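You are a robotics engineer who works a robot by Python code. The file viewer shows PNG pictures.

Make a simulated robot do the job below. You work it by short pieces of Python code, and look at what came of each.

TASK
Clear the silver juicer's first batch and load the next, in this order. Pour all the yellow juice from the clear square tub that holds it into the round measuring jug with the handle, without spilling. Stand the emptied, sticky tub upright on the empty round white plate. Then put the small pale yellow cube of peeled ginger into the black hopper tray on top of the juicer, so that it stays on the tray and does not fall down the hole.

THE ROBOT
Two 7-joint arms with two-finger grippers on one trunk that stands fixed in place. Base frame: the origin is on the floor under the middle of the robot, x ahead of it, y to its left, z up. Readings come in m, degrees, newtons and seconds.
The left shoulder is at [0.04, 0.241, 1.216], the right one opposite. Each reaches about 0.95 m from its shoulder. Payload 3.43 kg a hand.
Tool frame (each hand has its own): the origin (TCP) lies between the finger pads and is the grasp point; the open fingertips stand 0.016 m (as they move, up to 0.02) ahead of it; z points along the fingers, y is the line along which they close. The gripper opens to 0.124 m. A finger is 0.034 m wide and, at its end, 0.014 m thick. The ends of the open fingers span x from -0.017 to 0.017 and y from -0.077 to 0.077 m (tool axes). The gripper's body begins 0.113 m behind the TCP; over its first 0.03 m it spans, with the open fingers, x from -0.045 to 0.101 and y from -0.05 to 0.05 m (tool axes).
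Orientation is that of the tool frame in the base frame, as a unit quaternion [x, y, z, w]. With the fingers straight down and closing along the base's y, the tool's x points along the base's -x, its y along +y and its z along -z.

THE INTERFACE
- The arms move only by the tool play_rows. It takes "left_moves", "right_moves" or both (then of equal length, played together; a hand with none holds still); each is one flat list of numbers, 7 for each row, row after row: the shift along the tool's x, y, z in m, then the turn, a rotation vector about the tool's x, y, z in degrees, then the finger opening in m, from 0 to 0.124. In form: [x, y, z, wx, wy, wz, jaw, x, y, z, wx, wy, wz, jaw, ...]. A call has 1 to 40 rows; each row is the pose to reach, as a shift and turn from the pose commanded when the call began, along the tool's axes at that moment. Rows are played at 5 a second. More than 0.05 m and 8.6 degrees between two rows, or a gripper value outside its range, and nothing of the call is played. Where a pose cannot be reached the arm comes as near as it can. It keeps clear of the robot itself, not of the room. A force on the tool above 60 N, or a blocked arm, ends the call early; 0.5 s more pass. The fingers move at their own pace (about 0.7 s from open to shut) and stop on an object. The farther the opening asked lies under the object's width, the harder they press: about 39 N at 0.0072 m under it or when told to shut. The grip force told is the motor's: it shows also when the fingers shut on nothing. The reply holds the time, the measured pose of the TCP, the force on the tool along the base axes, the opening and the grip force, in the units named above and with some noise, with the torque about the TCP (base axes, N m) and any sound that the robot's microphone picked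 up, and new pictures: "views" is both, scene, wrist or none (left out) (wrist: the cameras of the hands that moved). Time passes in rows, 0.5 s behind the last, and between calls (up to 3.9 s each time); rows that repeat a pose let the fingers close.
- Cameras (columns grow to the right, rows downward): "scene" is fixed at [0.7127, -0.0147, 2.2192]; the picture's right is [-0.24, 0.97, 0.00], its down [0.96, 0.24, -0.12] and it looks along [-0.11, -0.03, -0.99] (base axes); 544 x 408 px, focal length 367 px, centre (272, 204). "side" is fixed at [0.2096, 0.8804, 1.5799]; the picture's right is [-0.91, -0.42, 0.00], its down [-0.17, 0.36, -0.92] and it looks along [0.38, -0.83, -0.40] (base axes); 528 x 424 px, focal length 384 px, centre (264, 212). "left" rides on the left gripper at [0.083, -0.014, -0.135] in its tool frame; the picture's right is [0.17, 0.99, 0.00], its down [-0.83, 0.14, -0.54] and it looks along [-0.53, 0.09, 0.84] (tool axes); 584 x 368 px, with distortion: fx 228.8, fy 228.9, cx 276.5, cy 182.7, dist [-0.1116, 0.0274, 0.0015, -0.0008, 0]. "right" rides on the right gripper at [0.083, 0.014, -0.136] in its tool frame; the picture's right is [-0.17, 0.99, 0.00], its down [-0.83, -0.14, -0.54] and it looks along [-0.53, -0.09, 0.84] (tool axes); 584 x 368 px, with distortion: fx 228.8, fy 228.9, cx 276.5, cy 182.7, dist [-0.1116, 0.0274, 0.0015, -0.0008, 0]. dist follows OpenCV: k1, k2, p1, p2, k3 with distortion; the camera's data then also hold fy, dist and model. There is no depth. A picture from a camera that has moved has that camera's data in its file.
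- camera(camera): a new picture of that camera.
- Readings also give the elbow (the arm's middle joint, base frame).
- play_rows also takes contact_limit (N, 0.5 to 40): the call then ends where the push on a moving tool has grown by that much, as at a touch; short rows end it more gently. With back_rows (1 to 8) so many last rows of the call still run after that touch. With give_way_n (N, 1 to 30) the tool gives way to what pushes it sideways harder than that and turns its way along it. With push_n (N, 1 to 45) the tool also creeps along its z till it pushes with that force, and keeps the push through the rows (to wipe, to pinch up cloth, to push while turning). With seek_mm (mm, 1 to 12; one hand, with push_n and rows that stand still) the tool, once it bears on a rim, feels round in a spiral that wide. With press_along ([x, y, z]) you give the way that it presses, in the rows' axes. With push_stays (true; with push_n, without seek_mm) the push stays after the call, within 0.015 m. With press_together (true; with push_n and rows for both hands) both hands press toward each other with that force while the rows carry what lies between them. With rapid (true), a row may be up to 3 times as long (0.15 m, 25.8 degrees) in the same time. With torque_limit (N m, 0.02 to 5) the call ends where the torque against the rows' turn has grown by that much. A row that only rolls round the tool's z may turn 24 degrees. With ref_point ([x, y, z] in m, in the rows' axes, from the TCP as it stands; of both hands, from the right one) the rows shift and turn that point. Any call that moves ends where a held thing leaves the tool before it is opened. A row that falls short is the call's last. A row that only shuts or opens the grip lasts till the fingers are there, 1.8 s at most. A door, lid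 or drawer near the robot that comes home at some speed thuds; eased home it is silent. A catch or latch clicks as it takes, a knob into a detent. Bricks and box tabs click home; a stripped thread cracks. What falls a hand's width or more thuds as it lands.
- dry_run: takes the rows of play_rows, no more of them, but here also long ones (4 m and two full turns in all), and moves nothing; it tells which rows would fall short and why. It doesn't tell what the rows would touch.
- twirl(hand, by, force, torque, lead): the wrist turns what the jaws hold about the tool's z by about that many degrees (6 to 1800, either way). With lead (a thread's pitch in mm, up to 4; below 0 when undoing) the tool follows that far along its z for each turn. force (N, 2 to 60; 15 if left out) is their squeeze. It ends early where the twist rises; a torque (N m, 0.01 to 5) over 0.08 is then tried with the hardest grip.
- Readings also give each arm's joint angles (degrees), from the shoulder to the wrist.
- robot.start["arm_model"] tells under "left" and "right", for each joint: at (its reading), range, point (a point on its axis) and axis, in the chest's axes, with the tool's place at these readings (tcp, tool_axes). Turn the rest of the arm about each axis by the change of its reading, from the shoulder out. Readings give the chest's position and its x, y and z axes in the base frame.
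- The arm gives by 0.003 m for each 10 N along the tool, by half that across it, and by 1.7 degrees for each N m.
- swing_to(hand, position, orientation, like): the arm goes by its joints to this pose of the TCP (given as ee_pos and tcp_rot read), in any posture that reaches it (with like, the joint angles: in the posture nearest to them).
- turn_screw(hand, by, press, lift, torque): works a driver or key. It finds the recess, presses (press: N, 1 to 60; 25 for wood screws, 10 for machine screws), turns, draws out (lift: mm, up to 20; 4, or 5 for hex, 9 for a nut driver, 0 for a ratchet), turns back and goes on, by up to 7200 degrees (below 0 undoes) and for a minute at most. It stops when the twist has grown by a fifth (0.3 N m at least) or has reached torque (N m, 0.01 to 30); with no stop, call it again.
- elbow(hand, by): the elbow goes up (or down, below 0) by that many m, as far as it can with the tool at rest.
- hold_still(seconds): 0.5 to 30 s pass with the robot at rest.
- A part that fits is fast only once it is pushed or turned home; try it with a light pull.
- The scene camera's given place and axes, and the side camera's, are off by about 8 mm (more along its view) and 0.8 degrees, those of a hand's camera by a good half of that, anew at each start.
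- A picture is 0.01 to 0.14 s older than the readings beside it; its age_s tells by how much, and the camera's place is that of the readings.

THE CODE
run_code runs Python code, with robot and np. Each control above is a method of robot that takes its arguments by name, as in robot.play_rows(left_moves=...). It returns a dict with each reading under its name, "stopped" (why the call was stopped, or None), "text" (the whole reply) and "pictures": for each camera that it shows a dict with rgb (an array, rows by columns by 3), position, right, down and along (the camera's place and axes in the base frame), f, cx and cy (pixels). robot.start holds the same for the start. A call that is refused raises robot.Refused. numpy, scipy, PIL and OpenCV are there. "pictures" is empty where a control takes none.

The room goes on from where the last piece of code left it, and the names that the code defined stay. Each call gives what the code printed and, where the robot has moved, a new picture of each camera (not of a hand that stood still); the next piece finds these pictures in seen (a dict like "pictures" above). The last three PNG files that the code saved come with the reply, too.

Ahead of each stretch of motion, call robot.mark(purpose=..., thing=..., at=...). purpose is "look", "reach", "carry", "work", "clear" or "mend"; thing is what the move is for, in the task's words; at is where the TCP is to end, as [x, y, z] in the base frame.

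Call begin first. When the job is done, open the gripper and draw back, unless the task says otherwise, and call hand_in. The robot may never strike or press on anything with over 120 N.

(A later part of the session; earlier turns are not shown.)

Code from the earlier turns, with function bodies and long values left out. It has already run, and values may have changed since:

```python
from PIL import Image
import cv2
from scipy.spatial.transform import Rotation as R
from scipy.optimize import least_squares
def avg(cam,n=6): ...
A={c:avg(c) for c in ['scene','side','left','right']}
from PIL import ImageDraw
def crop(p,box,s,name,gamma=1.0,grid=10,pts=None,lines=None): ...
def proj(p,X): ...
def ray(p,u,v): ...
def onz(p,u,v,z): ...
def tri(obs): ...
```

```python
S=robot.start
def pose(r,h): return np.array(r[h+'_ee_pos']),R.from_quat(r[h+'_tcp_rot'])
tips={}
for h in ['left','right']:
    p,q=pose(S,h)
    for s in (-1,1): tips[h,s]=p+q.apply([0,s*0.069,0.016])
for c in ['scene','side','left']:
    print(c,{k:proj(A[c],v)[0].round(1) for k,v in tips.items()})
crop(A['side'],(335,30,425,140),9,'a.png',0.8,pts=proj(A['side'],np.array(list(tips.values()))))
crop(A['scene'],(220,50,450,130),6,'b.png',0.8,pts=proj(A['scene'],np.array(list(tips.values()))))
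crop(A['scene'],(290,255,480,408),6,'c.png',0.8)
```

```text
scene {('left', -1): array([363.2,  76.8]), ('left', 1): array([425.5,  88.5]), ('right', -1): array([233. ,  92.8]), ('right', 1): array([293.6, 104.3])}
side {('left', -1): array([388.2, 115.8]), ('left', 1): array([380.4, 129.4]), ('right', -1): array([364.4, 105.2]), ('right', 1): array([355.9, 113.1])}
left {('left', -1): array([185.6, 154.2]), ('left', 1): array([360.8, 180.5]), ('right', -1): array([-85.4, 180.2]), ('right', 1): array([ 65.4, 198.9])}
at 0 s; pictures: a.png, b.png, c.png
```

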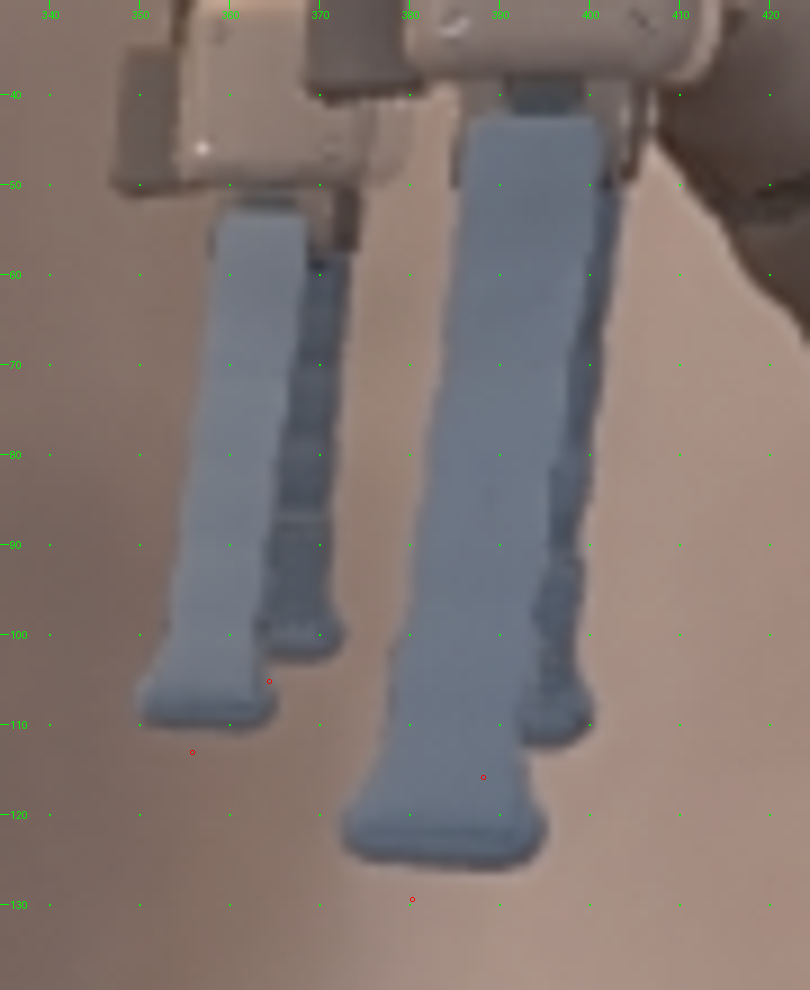

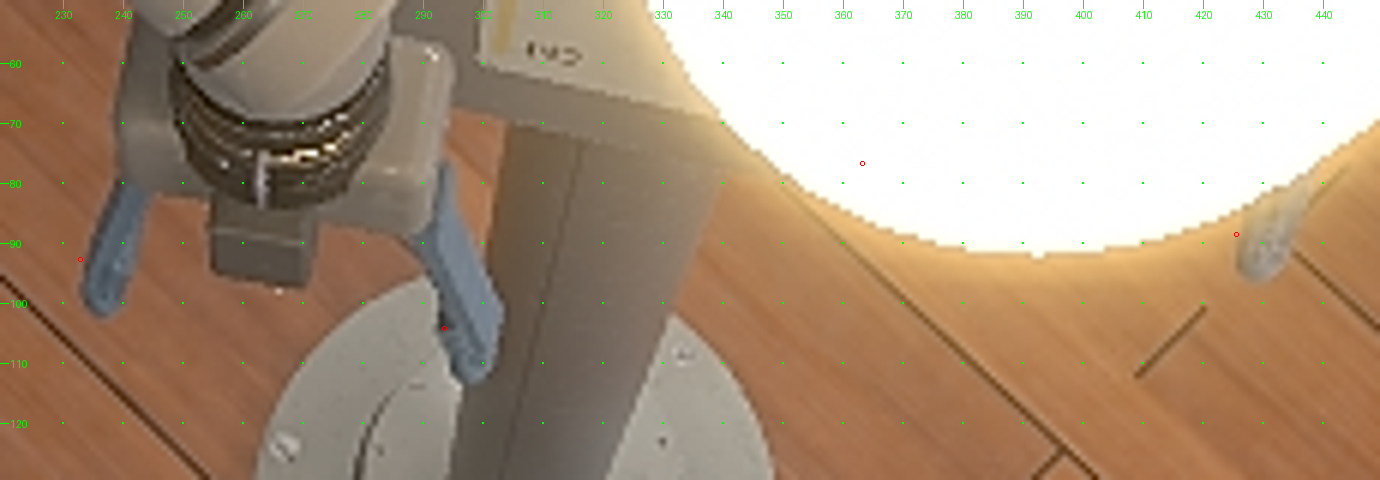

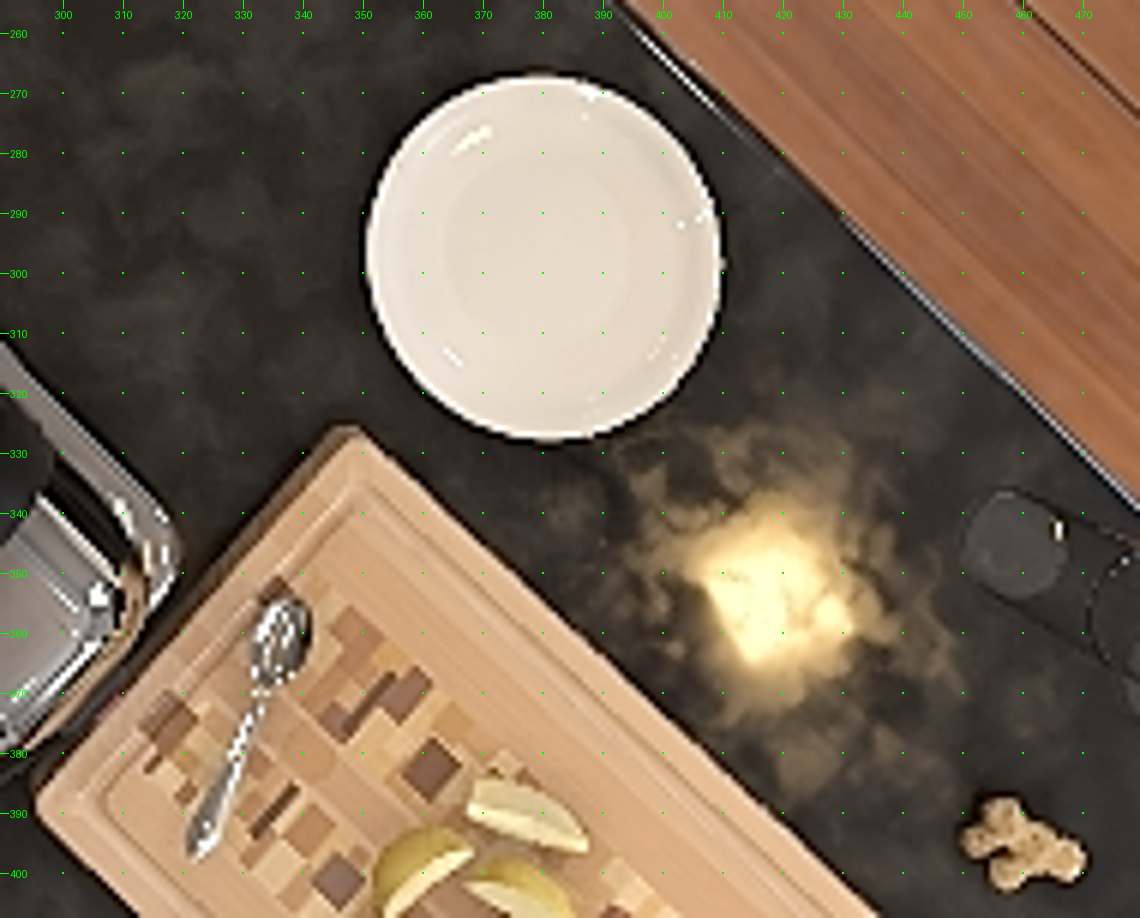

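```python
def adj(p,x):
    q=dict(p); r=R.from_rotvec(x[3:6]); q['position']=p['position']+x[:3]
    for k in ['right','down','along']: q[k]=r.apply(p[k])
    return q
PT={'ginger':dict(scene=(245.6,222.3),side=(271.2,252),right=(278,164.7)),
'J1':dict(scene=(313.7,208.5),side=(272.5,292),right=(352.5,129.7)),
'J2':dict(scene=(336.5,215.5),side=(258.5,307.5),right=(379,129.7),left=(259.3,160.8)),
'J3':dict(scene=(329.5,241),side=(228,297.5),left=(253.5,182.7)),
'J4':dict(scene=(307,234),side=(244,282),right=(348.5,158.5),left=(229.8,177)),
'jugb':dict(scene=(279.2,176.5),side=(319.5,278.7),right=(299,101.5),left=(192,114.5)),
'push':dict(scene=(214,210),side=(287.7,232.2),right=(240.5,167.3),left=(129.7,158.5)),
'disc':dict(scene=(196.3,229),side=(272.2,225.4),right=(232.7,187.8),left=(121.6,174.7)),
'spoutjug':dict(scene=(275.5,146.7),side=(347,235.5),right=(287.5,88.7),left=(160,103.5)),
'tubspout':dict(scene=(345,229.5),side=(237,284.3),right=(396.6,154.5),left=(264.5,185)),
}
tipobs=[('side',('left',-1),(393.5,112.3)),('side',('left',1),(383.7,125.5)),('side',('right',-1),(366.5,103)),('side',('right',1),(357.3,110.2)),
 ('scene',('right',-1),(237.8,95.3)),('scene',('right',1),(298.8,106.2))]
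def blob(p,seed,thr=150):
    g=p['rgb'].astype(float).min(2) ; s=4
    G=cv2.resize(g,None,fx=s,fy=s,interpolation=cv2.INTER_CUBIC)
    n,L=cv2.connectedComponents(cv2.morphologyEx((G>thr).astype(np.uint8),cv2.MORPH_OPEN,np.ones((9,9))))
    m=(L==L[seed[1]*s,seed[0]*s]).astype(np.uint8)
    c=max(cv2.findContours(m,cv2.RETR_EXTERNAL,cv2.CHAIN_APPROX_NONE)[0],key=len)[:,0]
    c=(c+.5)/s-.5
    return c[::len(c)//16]
plate={'scene':blob(A['scene'],(380,297),115),'side':blob(A['side'],(128,337),110),'left':blob(A['left'],(301,221),115),'right':blob(A['right'],(428,189),115)}
jugrim={'scene':np.array([(261.8,168),(263,175),(267,181),(273,185),(279,186.2),(291,183),(296.5,175.5),(298.3,169)]),
'right':np.array([(277.4,115),(279,126),(285,135),(293,140),(302,141.7),(308,141),(324,132),(329,123),(330.2,114),(329,107),(326,101),(319,93.7)]),
'side':np.array([(300.8,234.5),(304,230),(311,227.3),(320,226.3),(328,227.3),(305,240.7),(312,243.8),(322,245.3),(333,244.7)]),
'left':np.array([(149.3,126),(151,135),(156,144),(163,149.5),(196.7,133),(194,124),(188,116.5)])}
cams=['scene','side','left','right']; names=list(PT)
X0=np.array([tri([(A[c],*uv) for c,uv in PT[n].items()])[0] for n in names])
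def circres(C,obs,c):
    out=[]
    for k,pts in obs.items():
        th=np.linspace(0,2*np.pi,361)
        uv=proj(C[k],np.c_[c[0]+c[3]*np.cos(th),c[1]+c[3]*np.sin(th),th*0+c[2]])
        out+=list(polydist(uv,pts))
    return np.array(out)
def polydist(uv,pts):
    a=uv[:-1];b=uv[1:];d=b-a; out=[]
    for q in pts:
        t=np.clip(((q-a)*d).sum(1)/((d*d).sum(1)+1e-12),0,1); e=q-(a+t[:,None]*d); n=np.linalg.norm(e,axis=1); i=n.argmin()
        out.append(n[i]*np.sign(d[i,0]*e[i,1]-d[i,1]*e[i,0]))
    return np.array(out)
def unpack(x):
    return {c:adj(A[c],x[6*i:6*i+6]) for i,c in enumerate(cams)},x[24:24+3*len(names)].reshape(-1,3),x[-8:-4],x[-4:]
def res(x):
    C,X,pl,jg=unpack(x); r=[]
    for i,c in enumerate(cams):
        k=1 if i<2 else .55
        r+=list(x[6*i:6*i+3]/(0.006*k))+list(x[6*i+3:6*i+6]/np.radians(.55*k))
    for n,Xi in zip(names,X):
        for c,uv in PT[n].items(): r+=list((proj(C[c],Xi)[0]-uv)/.5)
    for c,k,uv in tipobs: r+=list((proj(C[c],tips[k])[0]-uv)/1.0)
    r+=list(circres(C,plate,pl)/.6)+list(circres(C,jugrim,jg)/.6)
    return np.array(r)
x0=np.r_[np.zeros(24),X0.ravel(),0.78,0.4,0.93,0.1,0.45,-0.05,1.05,0.06]
sol=least_squares(res,x0,loss='soft_l1',x_scale=0.01)
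C,X,pl,jg=unpack(sol.x)
for i,c in enumerate(cams): print(c,sol.x[6*i:6*i+3],np.degrees(sol.x[6*i+3:6*i+6]))
for n,a,b in zip(names,X,X0): print(n,a,b,[ (proj(C[c],a)[0]-uv).round(1) for c,uv in PT[n].items()])
print('plate',pl,'jug',jg); print(circres(C,plate,pl).round(1),circres(C,jugrim,jg).round(1))
cov=np.linalg.inv(sol.jac.T@sol.jac); print(np.sqrt(np.diag(cov))[24:30])
```

```text
scene [ 0.0021 -0.0109  0.0063] [-0.085   0.1525 -0.1575]
side [ 0.0058 -0.005  -0.0052] [0.1481 0.2174 0.0226]
left [0.0029 0.0012 0.0007] [ 0.3158 -0.2387  0.0645]
right [-0.0019  0.0008 -0.0008] [-0.5134  0.0451  0.9037]
ginger [ 0.6518 -0.1378  0.9467] [ 0.6503 -0.1317  0.9558] [array([-0.1, -0.2]), array([-0.1,  0. ]), array([ 0.1, -0. ])]
J1 [0.5502 0.0839 0.9628] [0.5512 0.0875 0.9703] [array([0.7, 0.3]), array([ 0.2, -0. ]), array([-0.3,  0.1])]
J2 [0.5556 0.1622 0.9651] [0.5556 0.1635 0.9705] [array([-0.2,  0.1]), array([-0.1, -0.1]), array([0.2, 0.2]), array([ 0.1, -1.3])]
J3 [0.6456 0.1587 0.9653] [0.6427 0.1607 0.9694] [array([-0. , -0.1]), array([-0.1,  0. ]), array([-0.,  0.])]
J4 [0.6404 0.0782 0.9654] [0.6393 0.0794 0.9702] [array([-0.1, -0.3]), array([-0.2,  0.1]), array([0.1, 0.1]), array([-0., -0.])]
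jugb [ 0.4639 -0.0618  0.9406] [ 0.4624 -0.0584  0.9473] [array([ 0.2, -0.3]), array([-0.2,  0.2]), array([0., 0.]), array([-0.3,  0. ])]
push [ 0.6383 -0.2517  0.9699] [ 0.6341 -0.2468  0.9776] [array([-0.1, -0.1]), array([0.1, 0.1]), array([0.2, 0.2]), array([-0.1, -0.1])]
disc [ 0.7159 -0.2944  0.9615] [ 0.7109 -0.2895  0.9691] [array([ 0.2, -0. ]), array([0. , 0.2]), array([-0.1,  0.2]), array([-0.1, -0. ])]
spoutjug [ 0.4016 -0.0936  1.0822] [ 0.3999 -0.0893  1.089 ] [array([-0.3,  0. ]), array([0.2, 0. ]), array([ 0.1, -0.2]), array([0.1, 0.3])]
tubspout [0.6007 0.1888 1.0374] [0.6005 0.1897 1.041 ] [array([ 0.1, -0.3]), array([-0.1,  0.2]), array([ 0.1, -0.1]), array([-0.6,  0.4])]
plate [0.7889 0.368  0.9586 0.0997] jug [ 0.4656 -0.0625  1.0832  0.0587]
[ 0.  -0.   0.   0.   0.1 -0.1 -0.3 -0.1 -0.1 -0.1 -0.1  0.1 -0.3 -0.1  0.1 -0.  -0.   0.2  0.2  0.1  0.1 -0.1  0.2  0.4  0.1 -0.2  0.   0.1  0.2
  0.1 -0.1 -0.1  0.2 -0.1  0.2  0.2  0.4  0.3  0.2  0.3  0.2  0.1  0.   0.3 -0.2 -0.2  0.2  0.1  0.1 -0.   0.  -0.2 -0.3 -0.2 -0.1 -0.1 -0.2 -0.3
 -0.2 -0.2 -0.2 -0.1  0.1  0.1 -0.2  0.1 -0.4 -0.3] [-0.4 -0.2 -0.1  0.  -0.1  0.2 -0.3 -0.1 -0.  -0.   0.1  0.  -0.  -0.2  0.2  0.1 -0.1 -0.1 -0.2  0.1 -0.1 -0.3 -0.3 -0.  -0.2  0.1  0.1 -0.2 -0.1
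  0.2  0.1  0.6  0.3  0.1  0.3  0. ]
[0.0032 0.0035 0.0052 0.0027 0.0031 0.0046]
at 0 s; pictures: none, as the robot has not moved
```

```python
def ortho(p,z,x0,x1,y0,y1,res=0.0004,gamma=.7):
    # picture: up = +x, left = +y
    xs=np.arange(x1,x0,-res); ys=np.arange(y1,y0,-res)
    Y,Xx=np.meshgrid(ys,xs); uv=proj(p,np.c_[Xx.ravel(),Y.ravel(),np.full(Y.size,z)]).astype(np.float32)
    im=cv2.remap(p['rgb'],uv[:,0].reshape(Y.shape),uv[:,1].reshape(Y.shape),cv2.INTER_CUBIC)
    im=Image.fromarray((255*(im/255.)**gamma).astype(np.uint8)); d=ImageDraw.Draw(im)
    for x in np.arange(np.ceil(x0*50)/50,x1,.02):
        d.text((2,(x1-x)/res-5),'%.2f'%x,fill=(0,255,0))
        for y in np.arange(np.ceil(y0*50)/50,y1,.02):
            a,b=(y1-y)/res,(x1-x)/res; d.rectangle([a-.5,b-.5,a+.5,b+.5],fill=(0,255,0))
    for y in np.arange(np.ceil(y0*50)/50,y1,.02): d.text(((y1-y)/res-10,2),'%.2f'%y,fill=(0,255,0))
    return im
def tile(ims,name,n=2):
    w,h=ims[0].size; T=Image.new('RGB',(w*n,h*((len(ims)+n-1)//n)))
    for i,m in enumerate(ims): T.paste(m,(w*(i%n),h*(i//n)))
    T.save(name)
tile([ortho(C[c],1.0375,.51,.69,.03,.21,.0003) for c in cams],'a.png')
tile([ortho(C[c],.938,.51,.69,.03,.21,.0003) for c in cams],'b.png')
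tile([ortho(C[c],1.245,.78,1.06,-.21,.07,.0005,.5) for c in ['scene','side','right']],'c.png')
print(tri([(C['scene'],245.2,324),(C['right'],318.5,293.3)]))
```

```text
(array([ 0.9283, -0.0474,  1.2185]), [array([-0.2, -0. ]), array([ 0.2, -0. ])])
at 0 s; pictures: a.png, b.png, c.png
```

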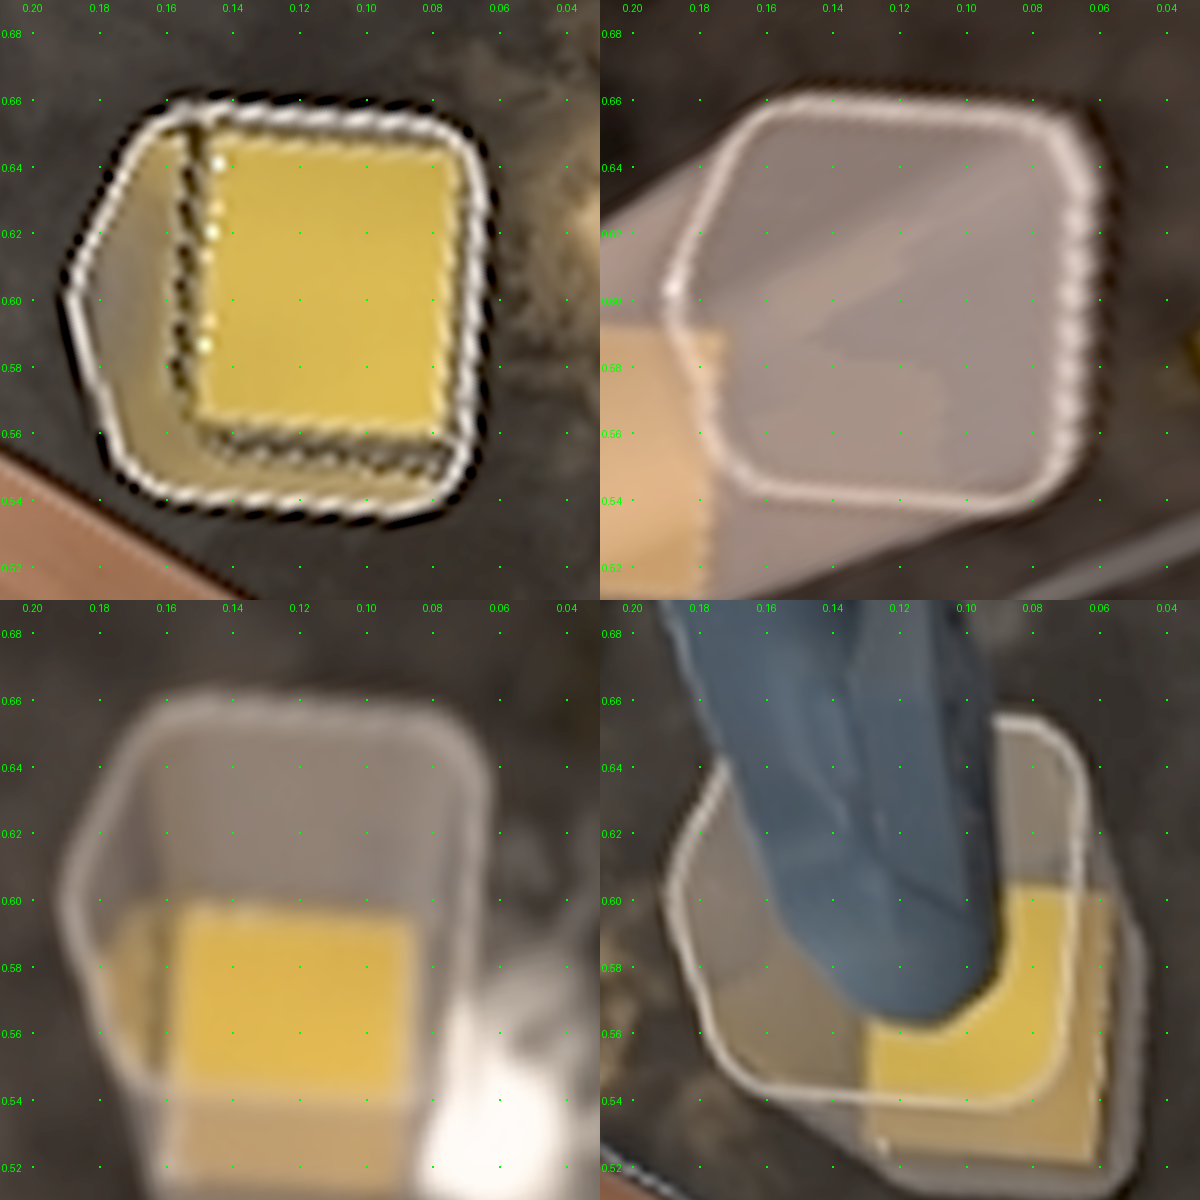

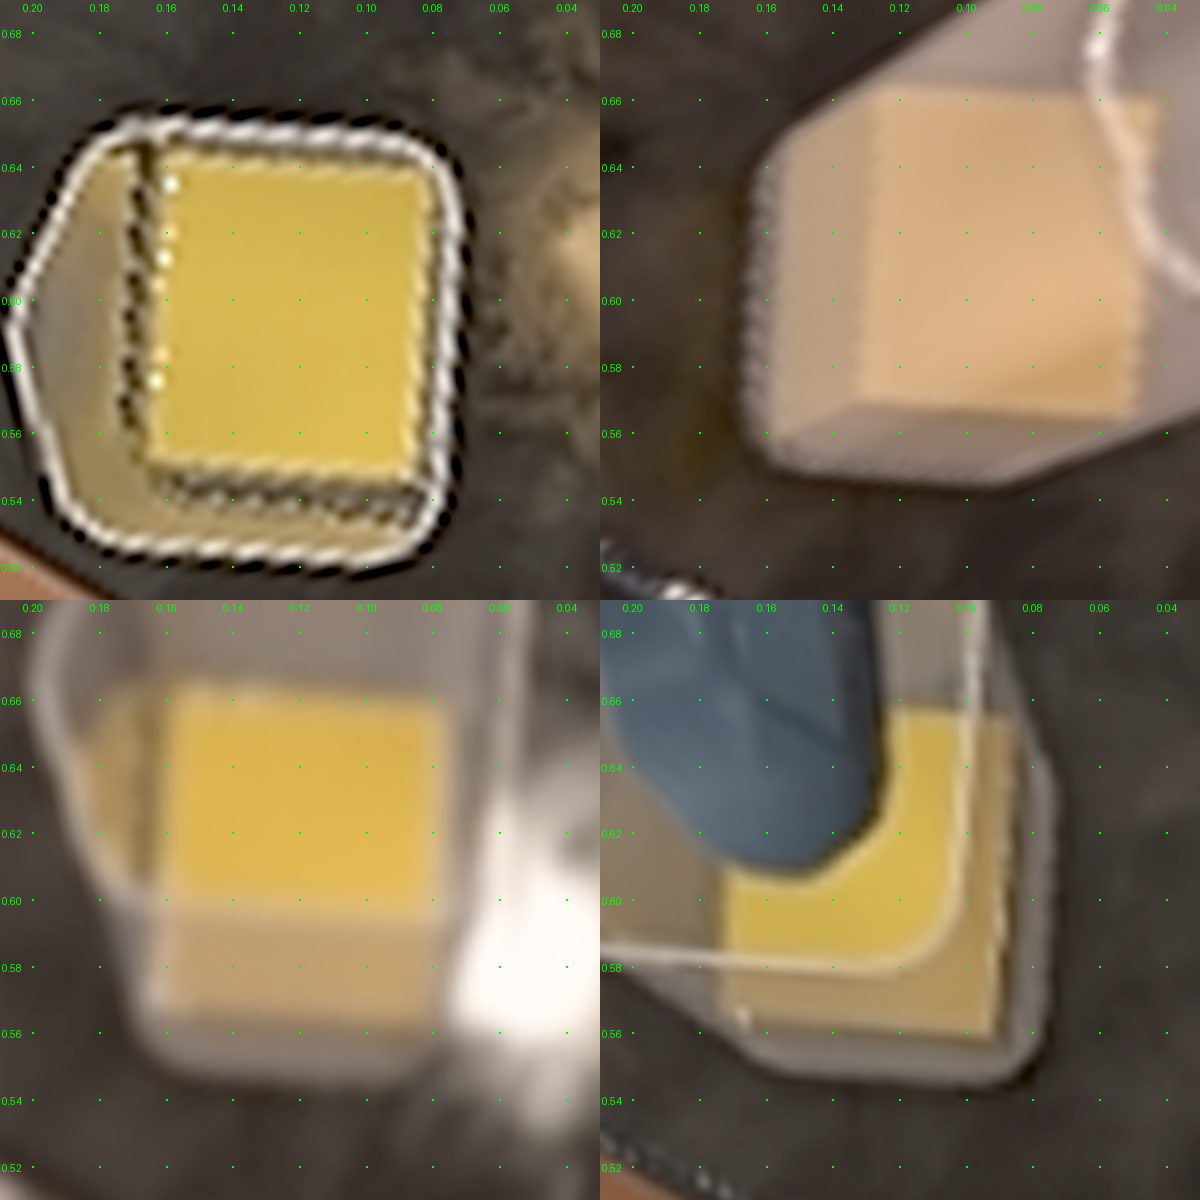

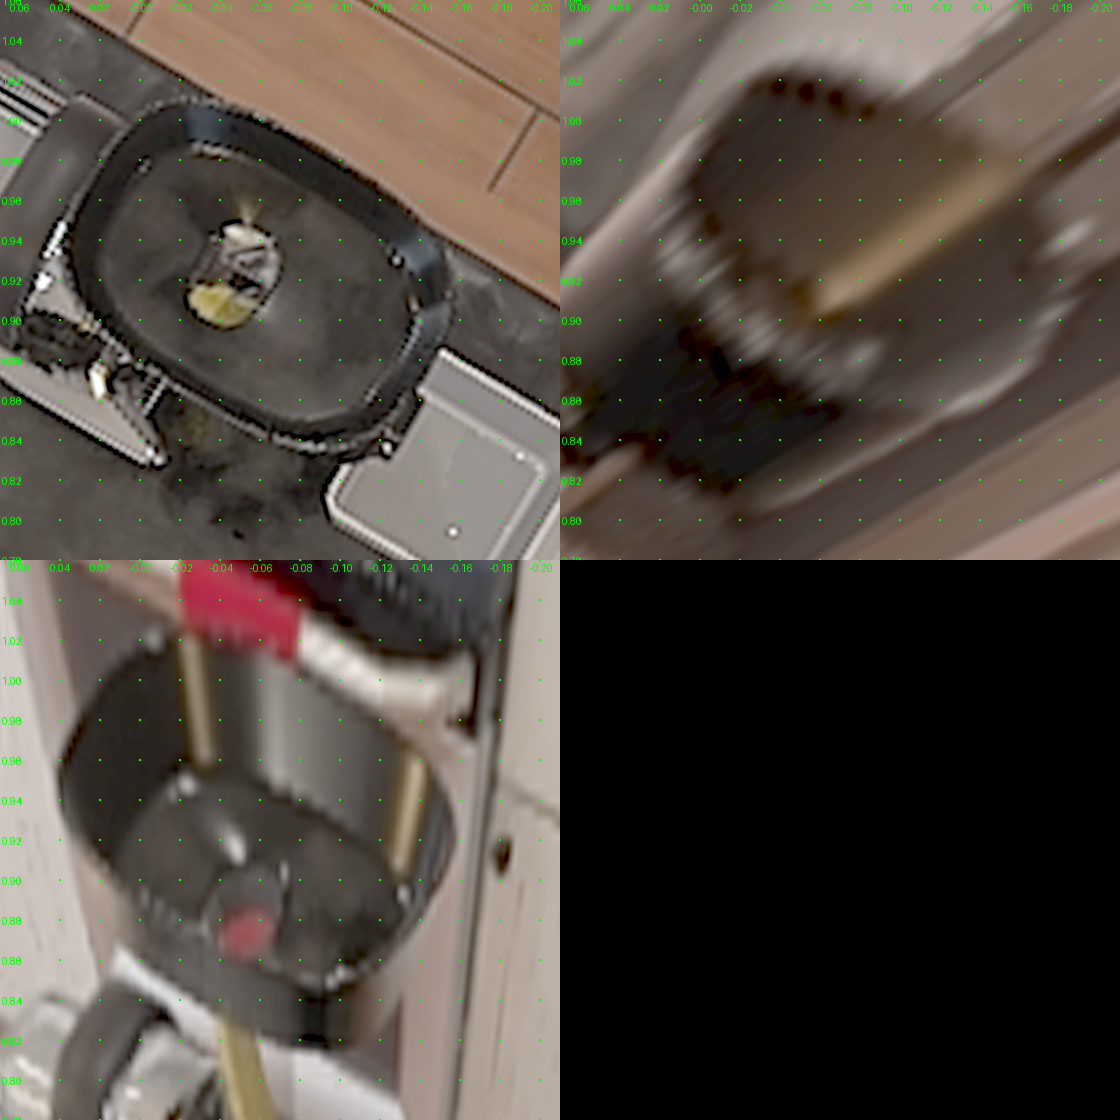

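```python
crop(A['right'],(110,130,460,368),4,'a.png',0.6,grid=20)
crop(A['left'],(0,170,110,270),9,'b.png',0.7)
# view of the plane tool x = const in the right and left hand cameras
def toolplane(p,P0,Q,xc,res=.0003,gamma=.6):
    zs=np.arange(.04,-.14,-res); ys=np.arange(-.1,.1,res)
    Y,Z=np.meshgrid(ys,zs); W=P0+Q.apply(np.c_[np.full(Y.size,xc),Y.ravel(),Z.ravel()])
    uv=proj(p,W).astype(np.float32)
    im=cv2.remap(p['rgb'],uv[:,0].reshape(Y.shape),uv[:,1].reshape(Y.shape),cv2.INTER_CUBIC)
    im=Image.fromarray((255*(im/255.)**gamma).astype(np.uint8)); d=ImageDraw.Draw(im)
    for z in np.arange(-.13,.04,.01):
        d.text((2,(.04-z)/res-5),'%.2f'%z,fill=(0,255,0))
        for y in np.arange(-.09,.1,.01):
            a,b=(y+.1)/res,(.04-z)/res; d.rectangle([a-.5,b-.5,a+.5,b+.5],fill=(0,255,0))
    for y in np.arange(-.08,.1,.02): d.text(((y+.1)/res-10,2),'%.2f'%y,fill=(0,255,0))
    return im
tile([toolplane(C[h],*pose(S,h),xc) for h in ['right','left'] for xc in (0.011,-0.011)],'c.png')
```

```text
at 0 s; pictures: a.png, b.png, c.png
```

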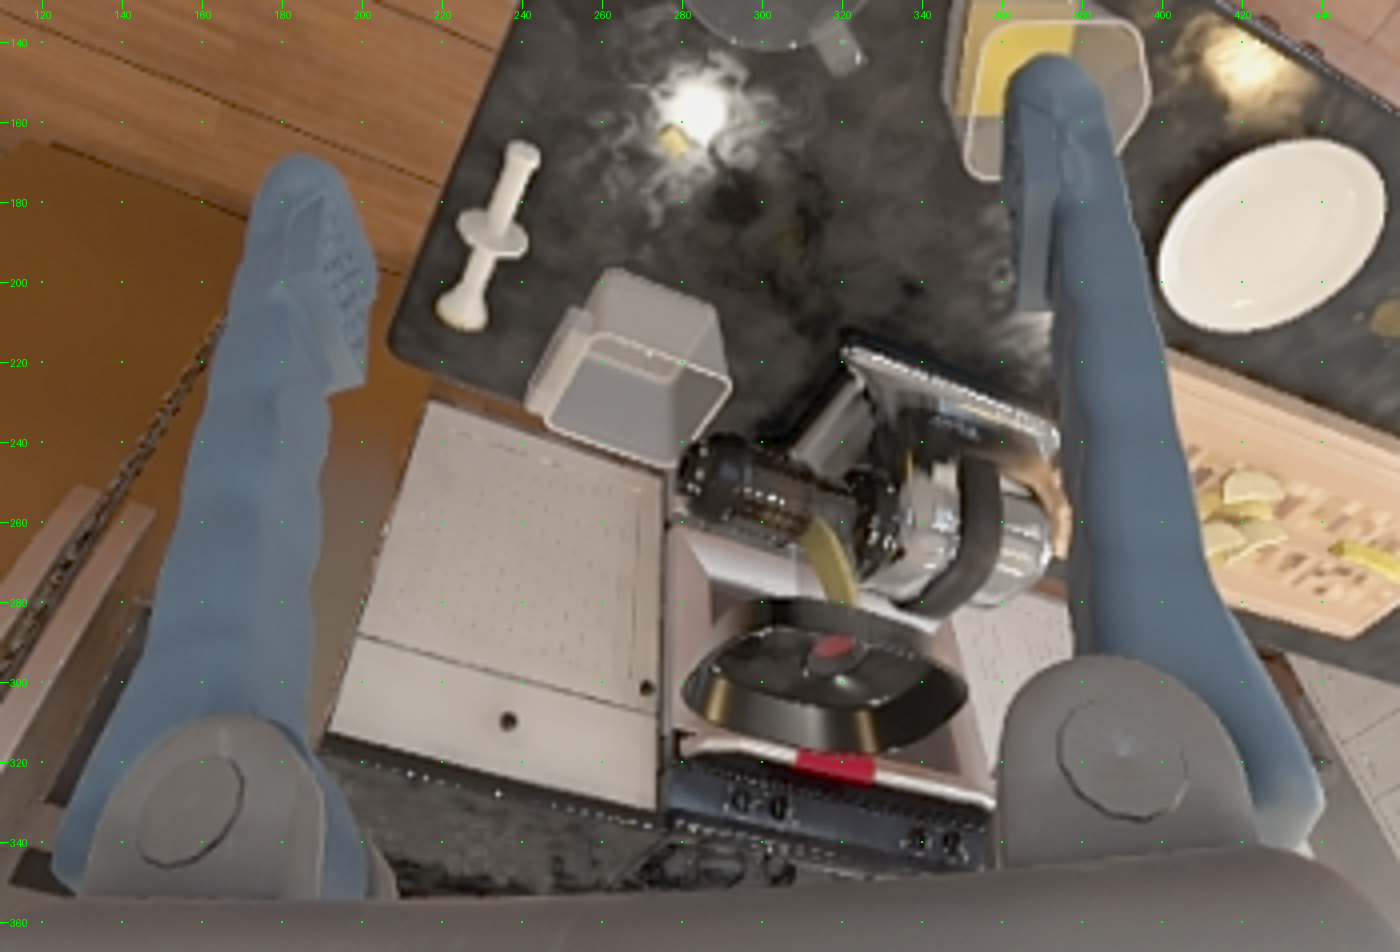

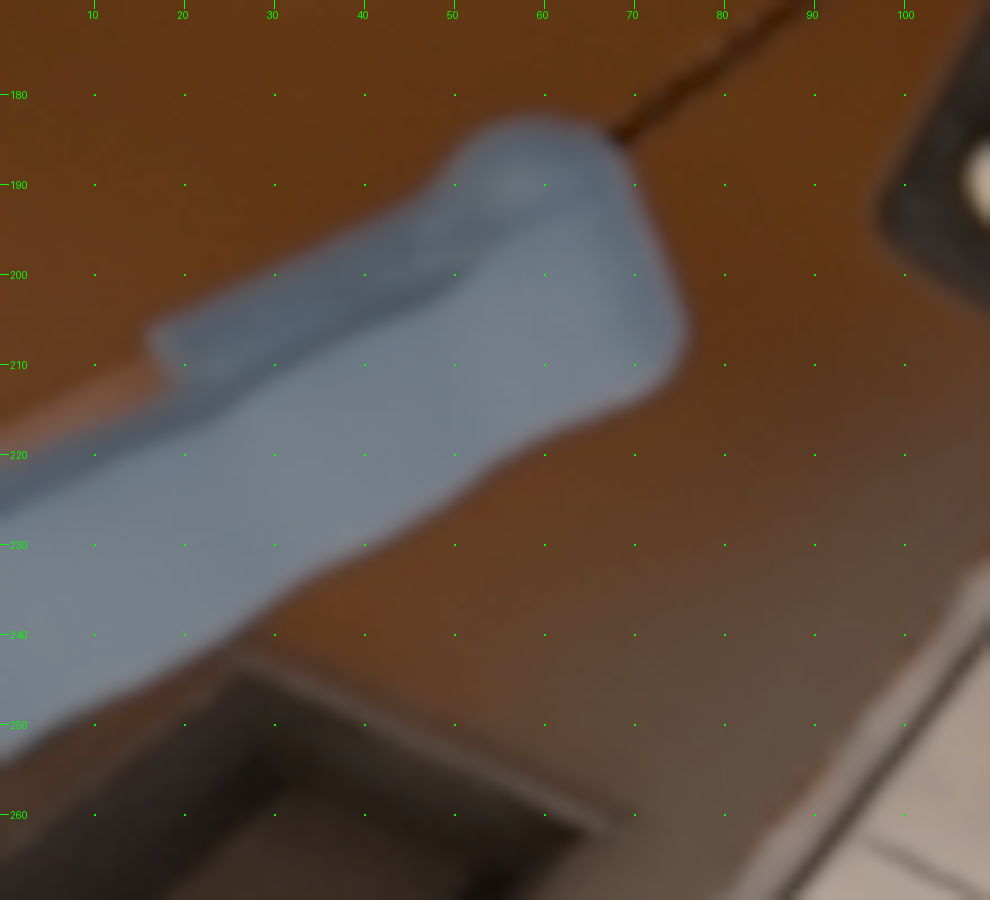

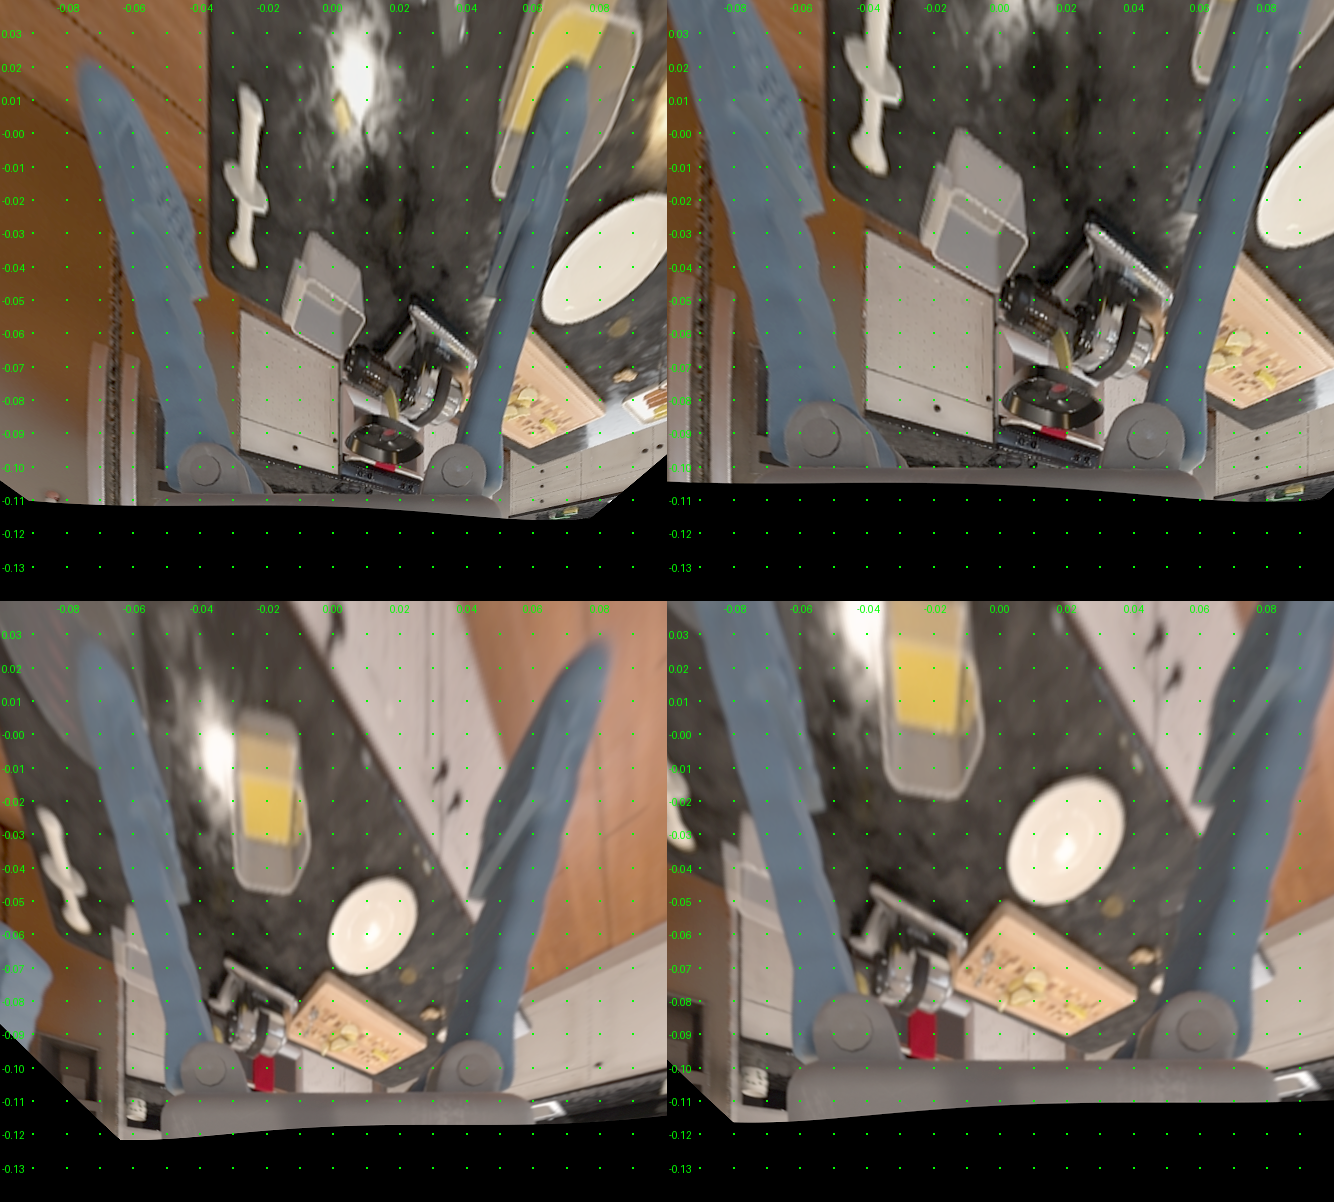

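```python
crop(A['right'],(160,160,215,240),14,'a.png',0.6,grid=5)
crop(A['left'],(340,150,395,225),14,'b.png',0.6,grid=5)
def tproj(h,X): 
    p,q=pose(S,h); return proj(C[h],p+q.apply(X))[0]
for nm,a,b in [('back',(186,202),(200.3,225)),('front',(191,178),(203.5,197))]:
    s=least_squares(lambda x:np.r_[tproj('right',[x[0],x[1],x[2]])-a,tproj('right',[-x[0],x[1],x[2]])-b],[.01,-.05,-.02]); print(nm,s.x,s.fun.round(1))
s=least_squares(lambda x:np.r_[tproj('right',[x[0],-x[1],x[2]])-(157,332),tproj('right',[x[0],x[1],x[2]])-(390,319)],[.02,.036,-.1]); print('pivot',s.x,s.fun)
crop(A['scene'],(235,212,257,234),40,'c.png',1.3,grid=5)
```

```text
back [ 0.0103 -0.0539 -0.0242] [ 1.6 -0.7 -1.7  0.8]
front [ 0.0095 -0.061   0.0074] [ 2.1 -0.8 -2.2  0.9]
pivot [ 0.0145  0.036  -0.1028] [ 0.0042  0.5908 -0.0631 -0.5316]
at 0 s; pictures: a.png, b.png, c.png
```

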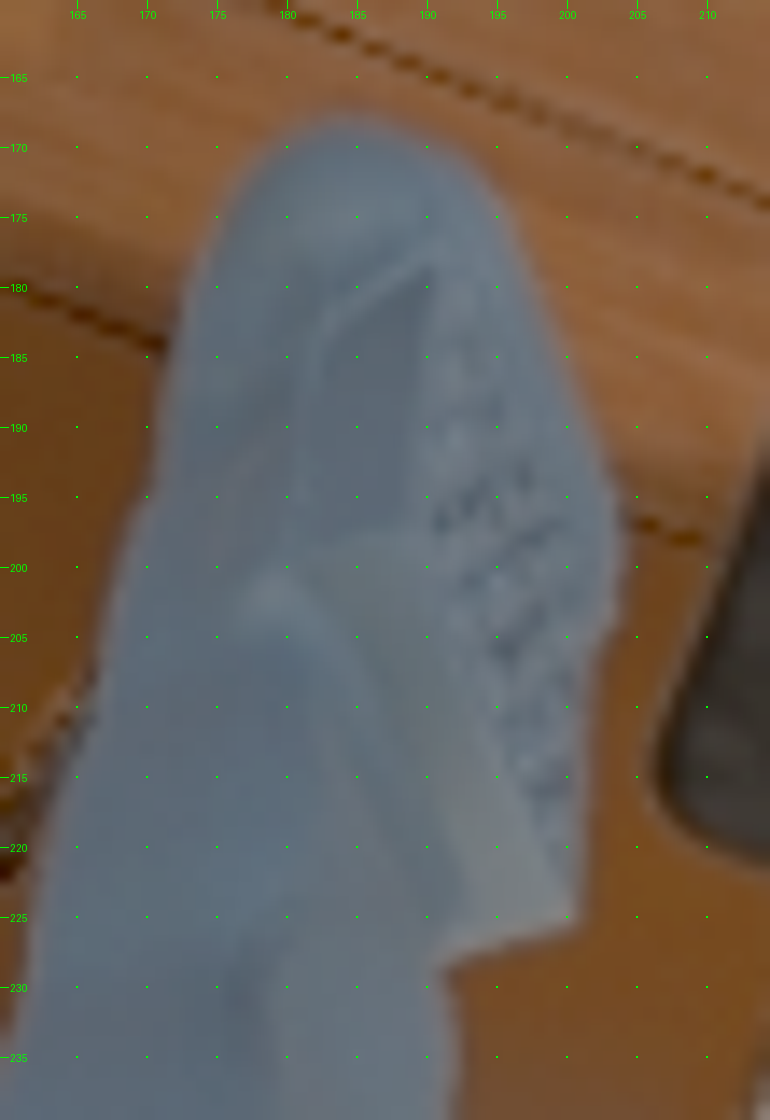

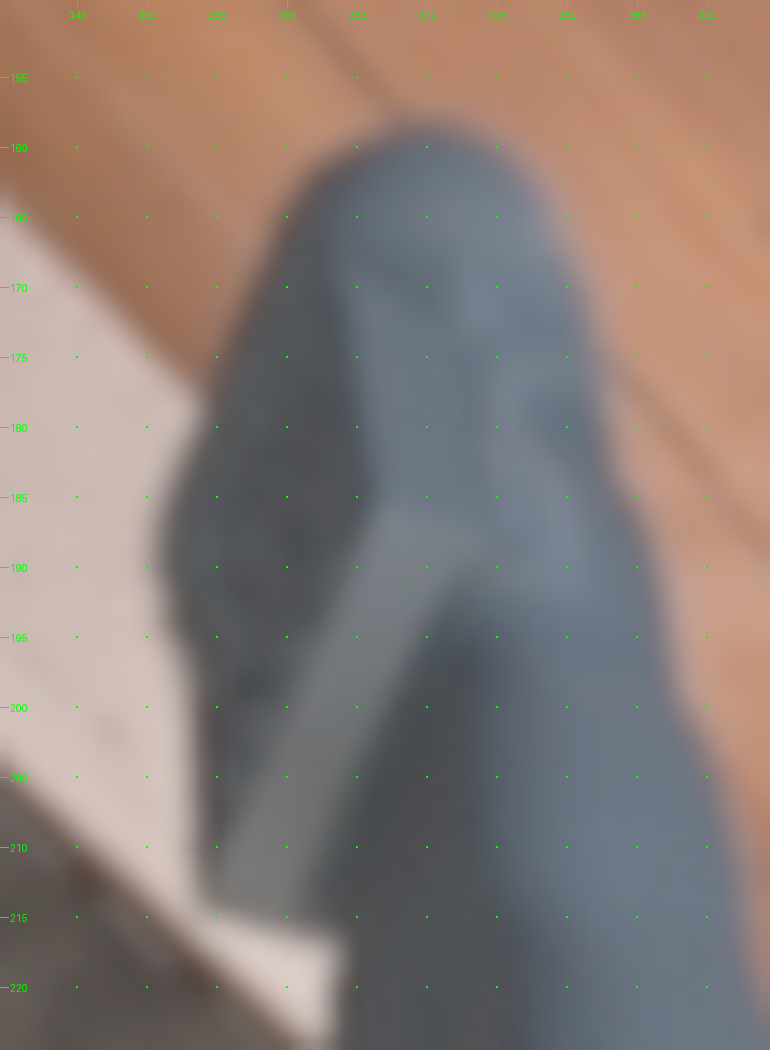

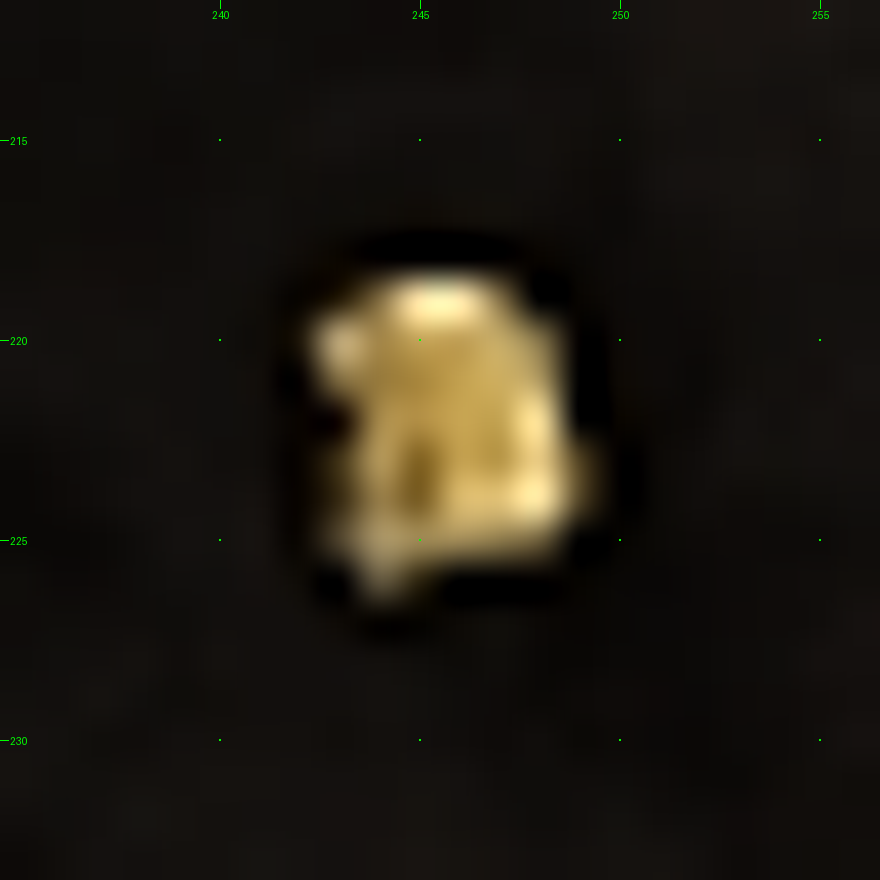

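```python
AM=S['arm_model']; CH=np.array(S['chest position'])
AMn={h:{k:np.array(v,float) for k,v in AM[h].items()} for h in AM}
def rod(a,t):
    K=np.array([[0,-a[2],a[1]],[a[2],0,-a[0]],[-a[1],a[0],0]]); return np.eye(3)+np.sin(t)*K+(1-np.cos(t))*K@K
def fk(h,q):
    m=AMn[h]; Rm=np.eye(3); t=np.zeros(3); pts=[];ax=[]
    for i in range(7):
        a=m['axis'][i]/np.linalg.norm(m['axis'][i]); p=m['point'][i]
        pts.append(Rm@p+t+CH); ax.append(Rm@a)
        Ri=rod(a,np.radians(q[i]-m['at'][i])); t=t+Rm@(p-Ri@p); Rm=Rm@Ri
    return Rm@m['tcp']+t+CH, Rm@m['tool_axes'].T, np.array(pts), np.array(ax)
def ik(h,p,Q,q0,it=30,mid=0.03):
    m=AMn[h]; q=np.array(q0,float); lo,hi=m['range'].T; Qm=Q.as_matrix()
    for k in range(it):
        x,Rm,pts,ax=fk(h,q); e=np.r_[p-x,0.3*R.from_matrix(Qm@Rm.T).as_rotvec()]
        if np.linalg.norm(e)<3e-4 and k>1: break
        J=np.r_[np.cross(ax,x-pts).T,0.3*ax.T]
        s=(2*q-lo-hi)/(hi-lo); W=np.diag(np.maximum(1-s**8,0.03))
        Ji=W@J.T@np.linalg.inv(J@W@J.T+2e-4*np.eye(6))
        dq=Ji@e+((np.eye(7)-Ji@J)@(-mid*s**3*3) if k<3 else 0)
        dq*=min(1,0.3/np.abs(dq).max()); q=np.clip(q+np.degrees(dq),lo,hi)
    return q,np.linalg.norm(e)
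for h in ['left','right']:
    x,Rm,pts,ax=fk(h,np.array([90,0,0,2,0,0,0.])); print(h,x,Rm.round(2),pts,sep='\n')
    print(max(np.linalg.norm(fk(h,[90,0,0,e,0,0,0])[2][5]-pts[1]) for e in range(2,40)))
ZC=0.937
for uv in [(273,140),(150,261),(544,400),(280,405)]: print(onz(C['scene'],*uv,ZC))
# pendant lamp: from its mirror images in the counter
print('lamp',tri([(C['scene'],287,221),(C['right'],284,158),(C['left'],224,156)]))
print('lamp2',tri([(C['scene'],418,352),(C['right'],421,146)]))
print(ray(C['scene'],411,5))
```

```text
left
[0.9855 0.2411 1.2341]
[[ 0.03  0.    1.  ]
 [ 0.    1.   -0.  ]
 [-1.    0.    0.04]]
[[0.0408 0.1682 1.2137]
 [0.0408 0.2411 1.2137]
 [0.1507 0.2412 1.2137]
 [0.4071 0.2412 1.245 ]
 [0.5146 0.2411 1.2175]
 [0.7407 0.2411 1.2254]
 [0.7957 0.2411 1.2274]]
0.7017923664193012
right
[ 0.9855 -0.2412  1.234 ]
[[ 0.03  0.    1.  ]
 [-0.    1.   -0.  ]
 [-1.   -0.    0.03]]
[[ 0.0408 -0.1685  1.2137]
 [ 0.0408 -0.2414  1.2137]
 [ 0.1507 -0.2413  1.2137]
 [ 0.4071 -0.2413  1.245 ]
 [ 0.5145 -0.2412  1.2175]
 [ 0.7406 -0.2412  1.2255]
 [ 0.7956 -0.2412  1.2274]]
0.7017398616510603
[ 0.3396 -0.116   0.937 ]
[ 0.8622 -0.4269  0.937 ]
[0.9856 0.9725 0.937 ]
[1.2127 0.1243 0.937 ]
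lamp (array([ 0.6218, -0.0249,  0.9013]), [array([-8.3,  1.5]), array([ 28. , -10.9]), array([-19.8,   1.3])])
lamp2 (array([ 1.1045,  0.9579, -0.0364]), [array([-0.5,  0.1]), array([ 0.3, -0.2])])
(array([ 0.7148, -0.0256,  2.2255]), array([-0.6076,  0.1743, -0.7749]))
at 0 s; pictures: none, as the robot has not moved
```

```python
import itertools,time
from scipy.spatial.transform import Slerp
TUB=np.array([0.598,0.1205,1.0375]); TYAW=-3.0; JUG=np.array([0.465,-0.0622,1.083]); PLATE=np.array([0.789,0.368])
Rz=lambda a:R.from_euler('z',a,degrees=True)
def rv(ax,a): ax=np.array(ax,float); return R.from_rotvec(ax/np.linalg.norm(ax)*np.radians(a))
walls={'near':([-1,0,0],.058),'far':([1,0,0],.058),'back':([0,-1,0],.052)}
def grasp(w,sg,al,beta=4,depth=.022,off=0):
    n,h=walls[w]; n=np.array(n,float); u=np.array([0,0,1.]); t=np.cross(u,n)
    b=np.radians(beta); up=u*np.cos(b)+n*np.sin(b); nn=n*np.cos(b)-u*np.sin(b)
    z=-(up*np.cos(np.radians(al))+t*np.sin(np.radians(al))); y=sg*nn
    return n*(h-depth*.075)-u*depth+t*off,R.from_matrix(np.c_[np.cross(y,z),y,z])
corners={'NL':(-.053,.047),'FL':(.053,.047),'NR':(-.053,-.047),'FR':(.053,-.047)}
def pourpose(cn,yaw,phi,lip):
    c=np.array([*corners[cn],0]); d=np.sign(c)/2**.5
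    Q=Rz(TYAW+yaw)*rv(np.cross([0,0,1],d),phi); return lip-Q.apply(c),Q
def mul(a,b): return a[0]+a[1].apply(b[0]),a[1]*b[1]
def follow(h,keys,q,step=(.05,12)):
    tr=0;mx=0;qs=[];mm=0;m6=999
    for a,b in zip(keys[:-1],keys[1:]):
        n=int(max(np.linalg.norm(a[0]-b[0])/step[0],np.degrees((a[1].inv()*b[1]).magnitude())/step[1]))+1
        sl=Slerp([0,1],R.concatenate([a[1],b[1]]))
        for s in np.arange(1,n+1)/n:
            q2,e=ik(h,a[0]+(b[0]-a[0])*s,sl(s),q,it=12); tr+=np.abs(q2-q).max(); q=q2; mx=max(mx,e); m6=min(m6,abs(q[5]))
            if e>.02: return None
        qs.append(q)
    return tr,mx,np.array(qs),m6
qL=np.array(S['left_joint angles']); t0=time.time(); G=[]
for w,sg,al in itertools.product(walls,(1,-1),(-40,-20,0,20,40)):
    g=grasp(w,sg,al); k=mul((TUB,Rz(TYAW)),g)
    r=follow('left',[pose(S,'left'),(k[0]+[0,0,.12],k[1]),k],qL)
    if r is None: print(w,sg,al,'no'); continue
    ok=[]
    for py in (-90,-60,-30,0,30,60,90):
        r2=follow('left',[k,mul((np.r_[PLATE,1.045],Rz(TYAW+py)),g)],r[2][-1])
        if r2 is not None and r2[1]<.001: ok.append(py)
    print(w,sg,al,round(r[0]),round(r[1],4),r[2][-1].round(),k[1].apply([0,0,1]).round(2),ok); G.append((w,sg,al,r[2][-1],ok))
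print(time.time()-t0)
```

```text
near 1 -40 no
near 1 -20 no
near 1 0 no
near 1 20 no
near 1 40 no
near -1 -40 136 0.0003 [  64.   47.  -56.  100. -106.   92.  105.] [ 0.02 -0.64 -0.76] [30, 60]
near -1 -20 109 0.0002 [  87.   43.  -81.  101. -110.   94.  116.] [ 0.05 -0.34 -0.94] [30, 60, 90]
near -1 0 84 0.0002 [ 104.   33. -101.   99. -113.   99.  122.] [ 0.07 -0.   -1.  ] [0, 30]
near -1 20 76 0.0001 [ 112.   18. -115.   94. -115.  108.  124.] [ 0.08  0.34 -0.94] [-90, -60, -30, 0]
near -1 40 77 0.0002 [ 115.    2. -126.   86. -118.  119.  120.] [ 0.09  0.64 -0.76] [-90, -60, -30, 0]
far 1 -40 122 0.0003 [ 102.  -10. -128.   39. -127.  130.   79.] [-0.02  0.64 -0.76] [-90, -60]
far 1 -20 113 0.0002 [ 105.    2. -119.   50. -112.  116.   89.] [-0.05  0.34 -0.94] [-90]
far 1 0 112 0.0002 [ 102.   15. -108.   57. -104.  107.   93.] [-0.07  0.   -1.  ] []
far 1 20 125 0.0002 [ 94.  25. -92.  60. -99. 101.  91.] [-0.08 -0.34 -0.94] [90]
far 1 40 144 0.0003 [ 80.  30. -72.  60. -97. 100.  86.] [-0.09 -0.64 -0.76] [90]
far -1 -40 no
far -1 -20 no
far -1 0 no
far -1 20 no
far -1 40 no
back 1 -40 no
back 1 -20 no
back 1 0 no
back 1 20 no
back 1 40 no
back -1 -40 no
back -1 -20 no
back -1 0 no
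back -1 20 102 0.0196 [  95.    6.  -94.   47. -127.  139.  167.] [-0.34  0.08 -0.94] [-90]
back -1 40 no
1.5711359977722168
at 0 s; pictures: none, as the robot has not moved
```

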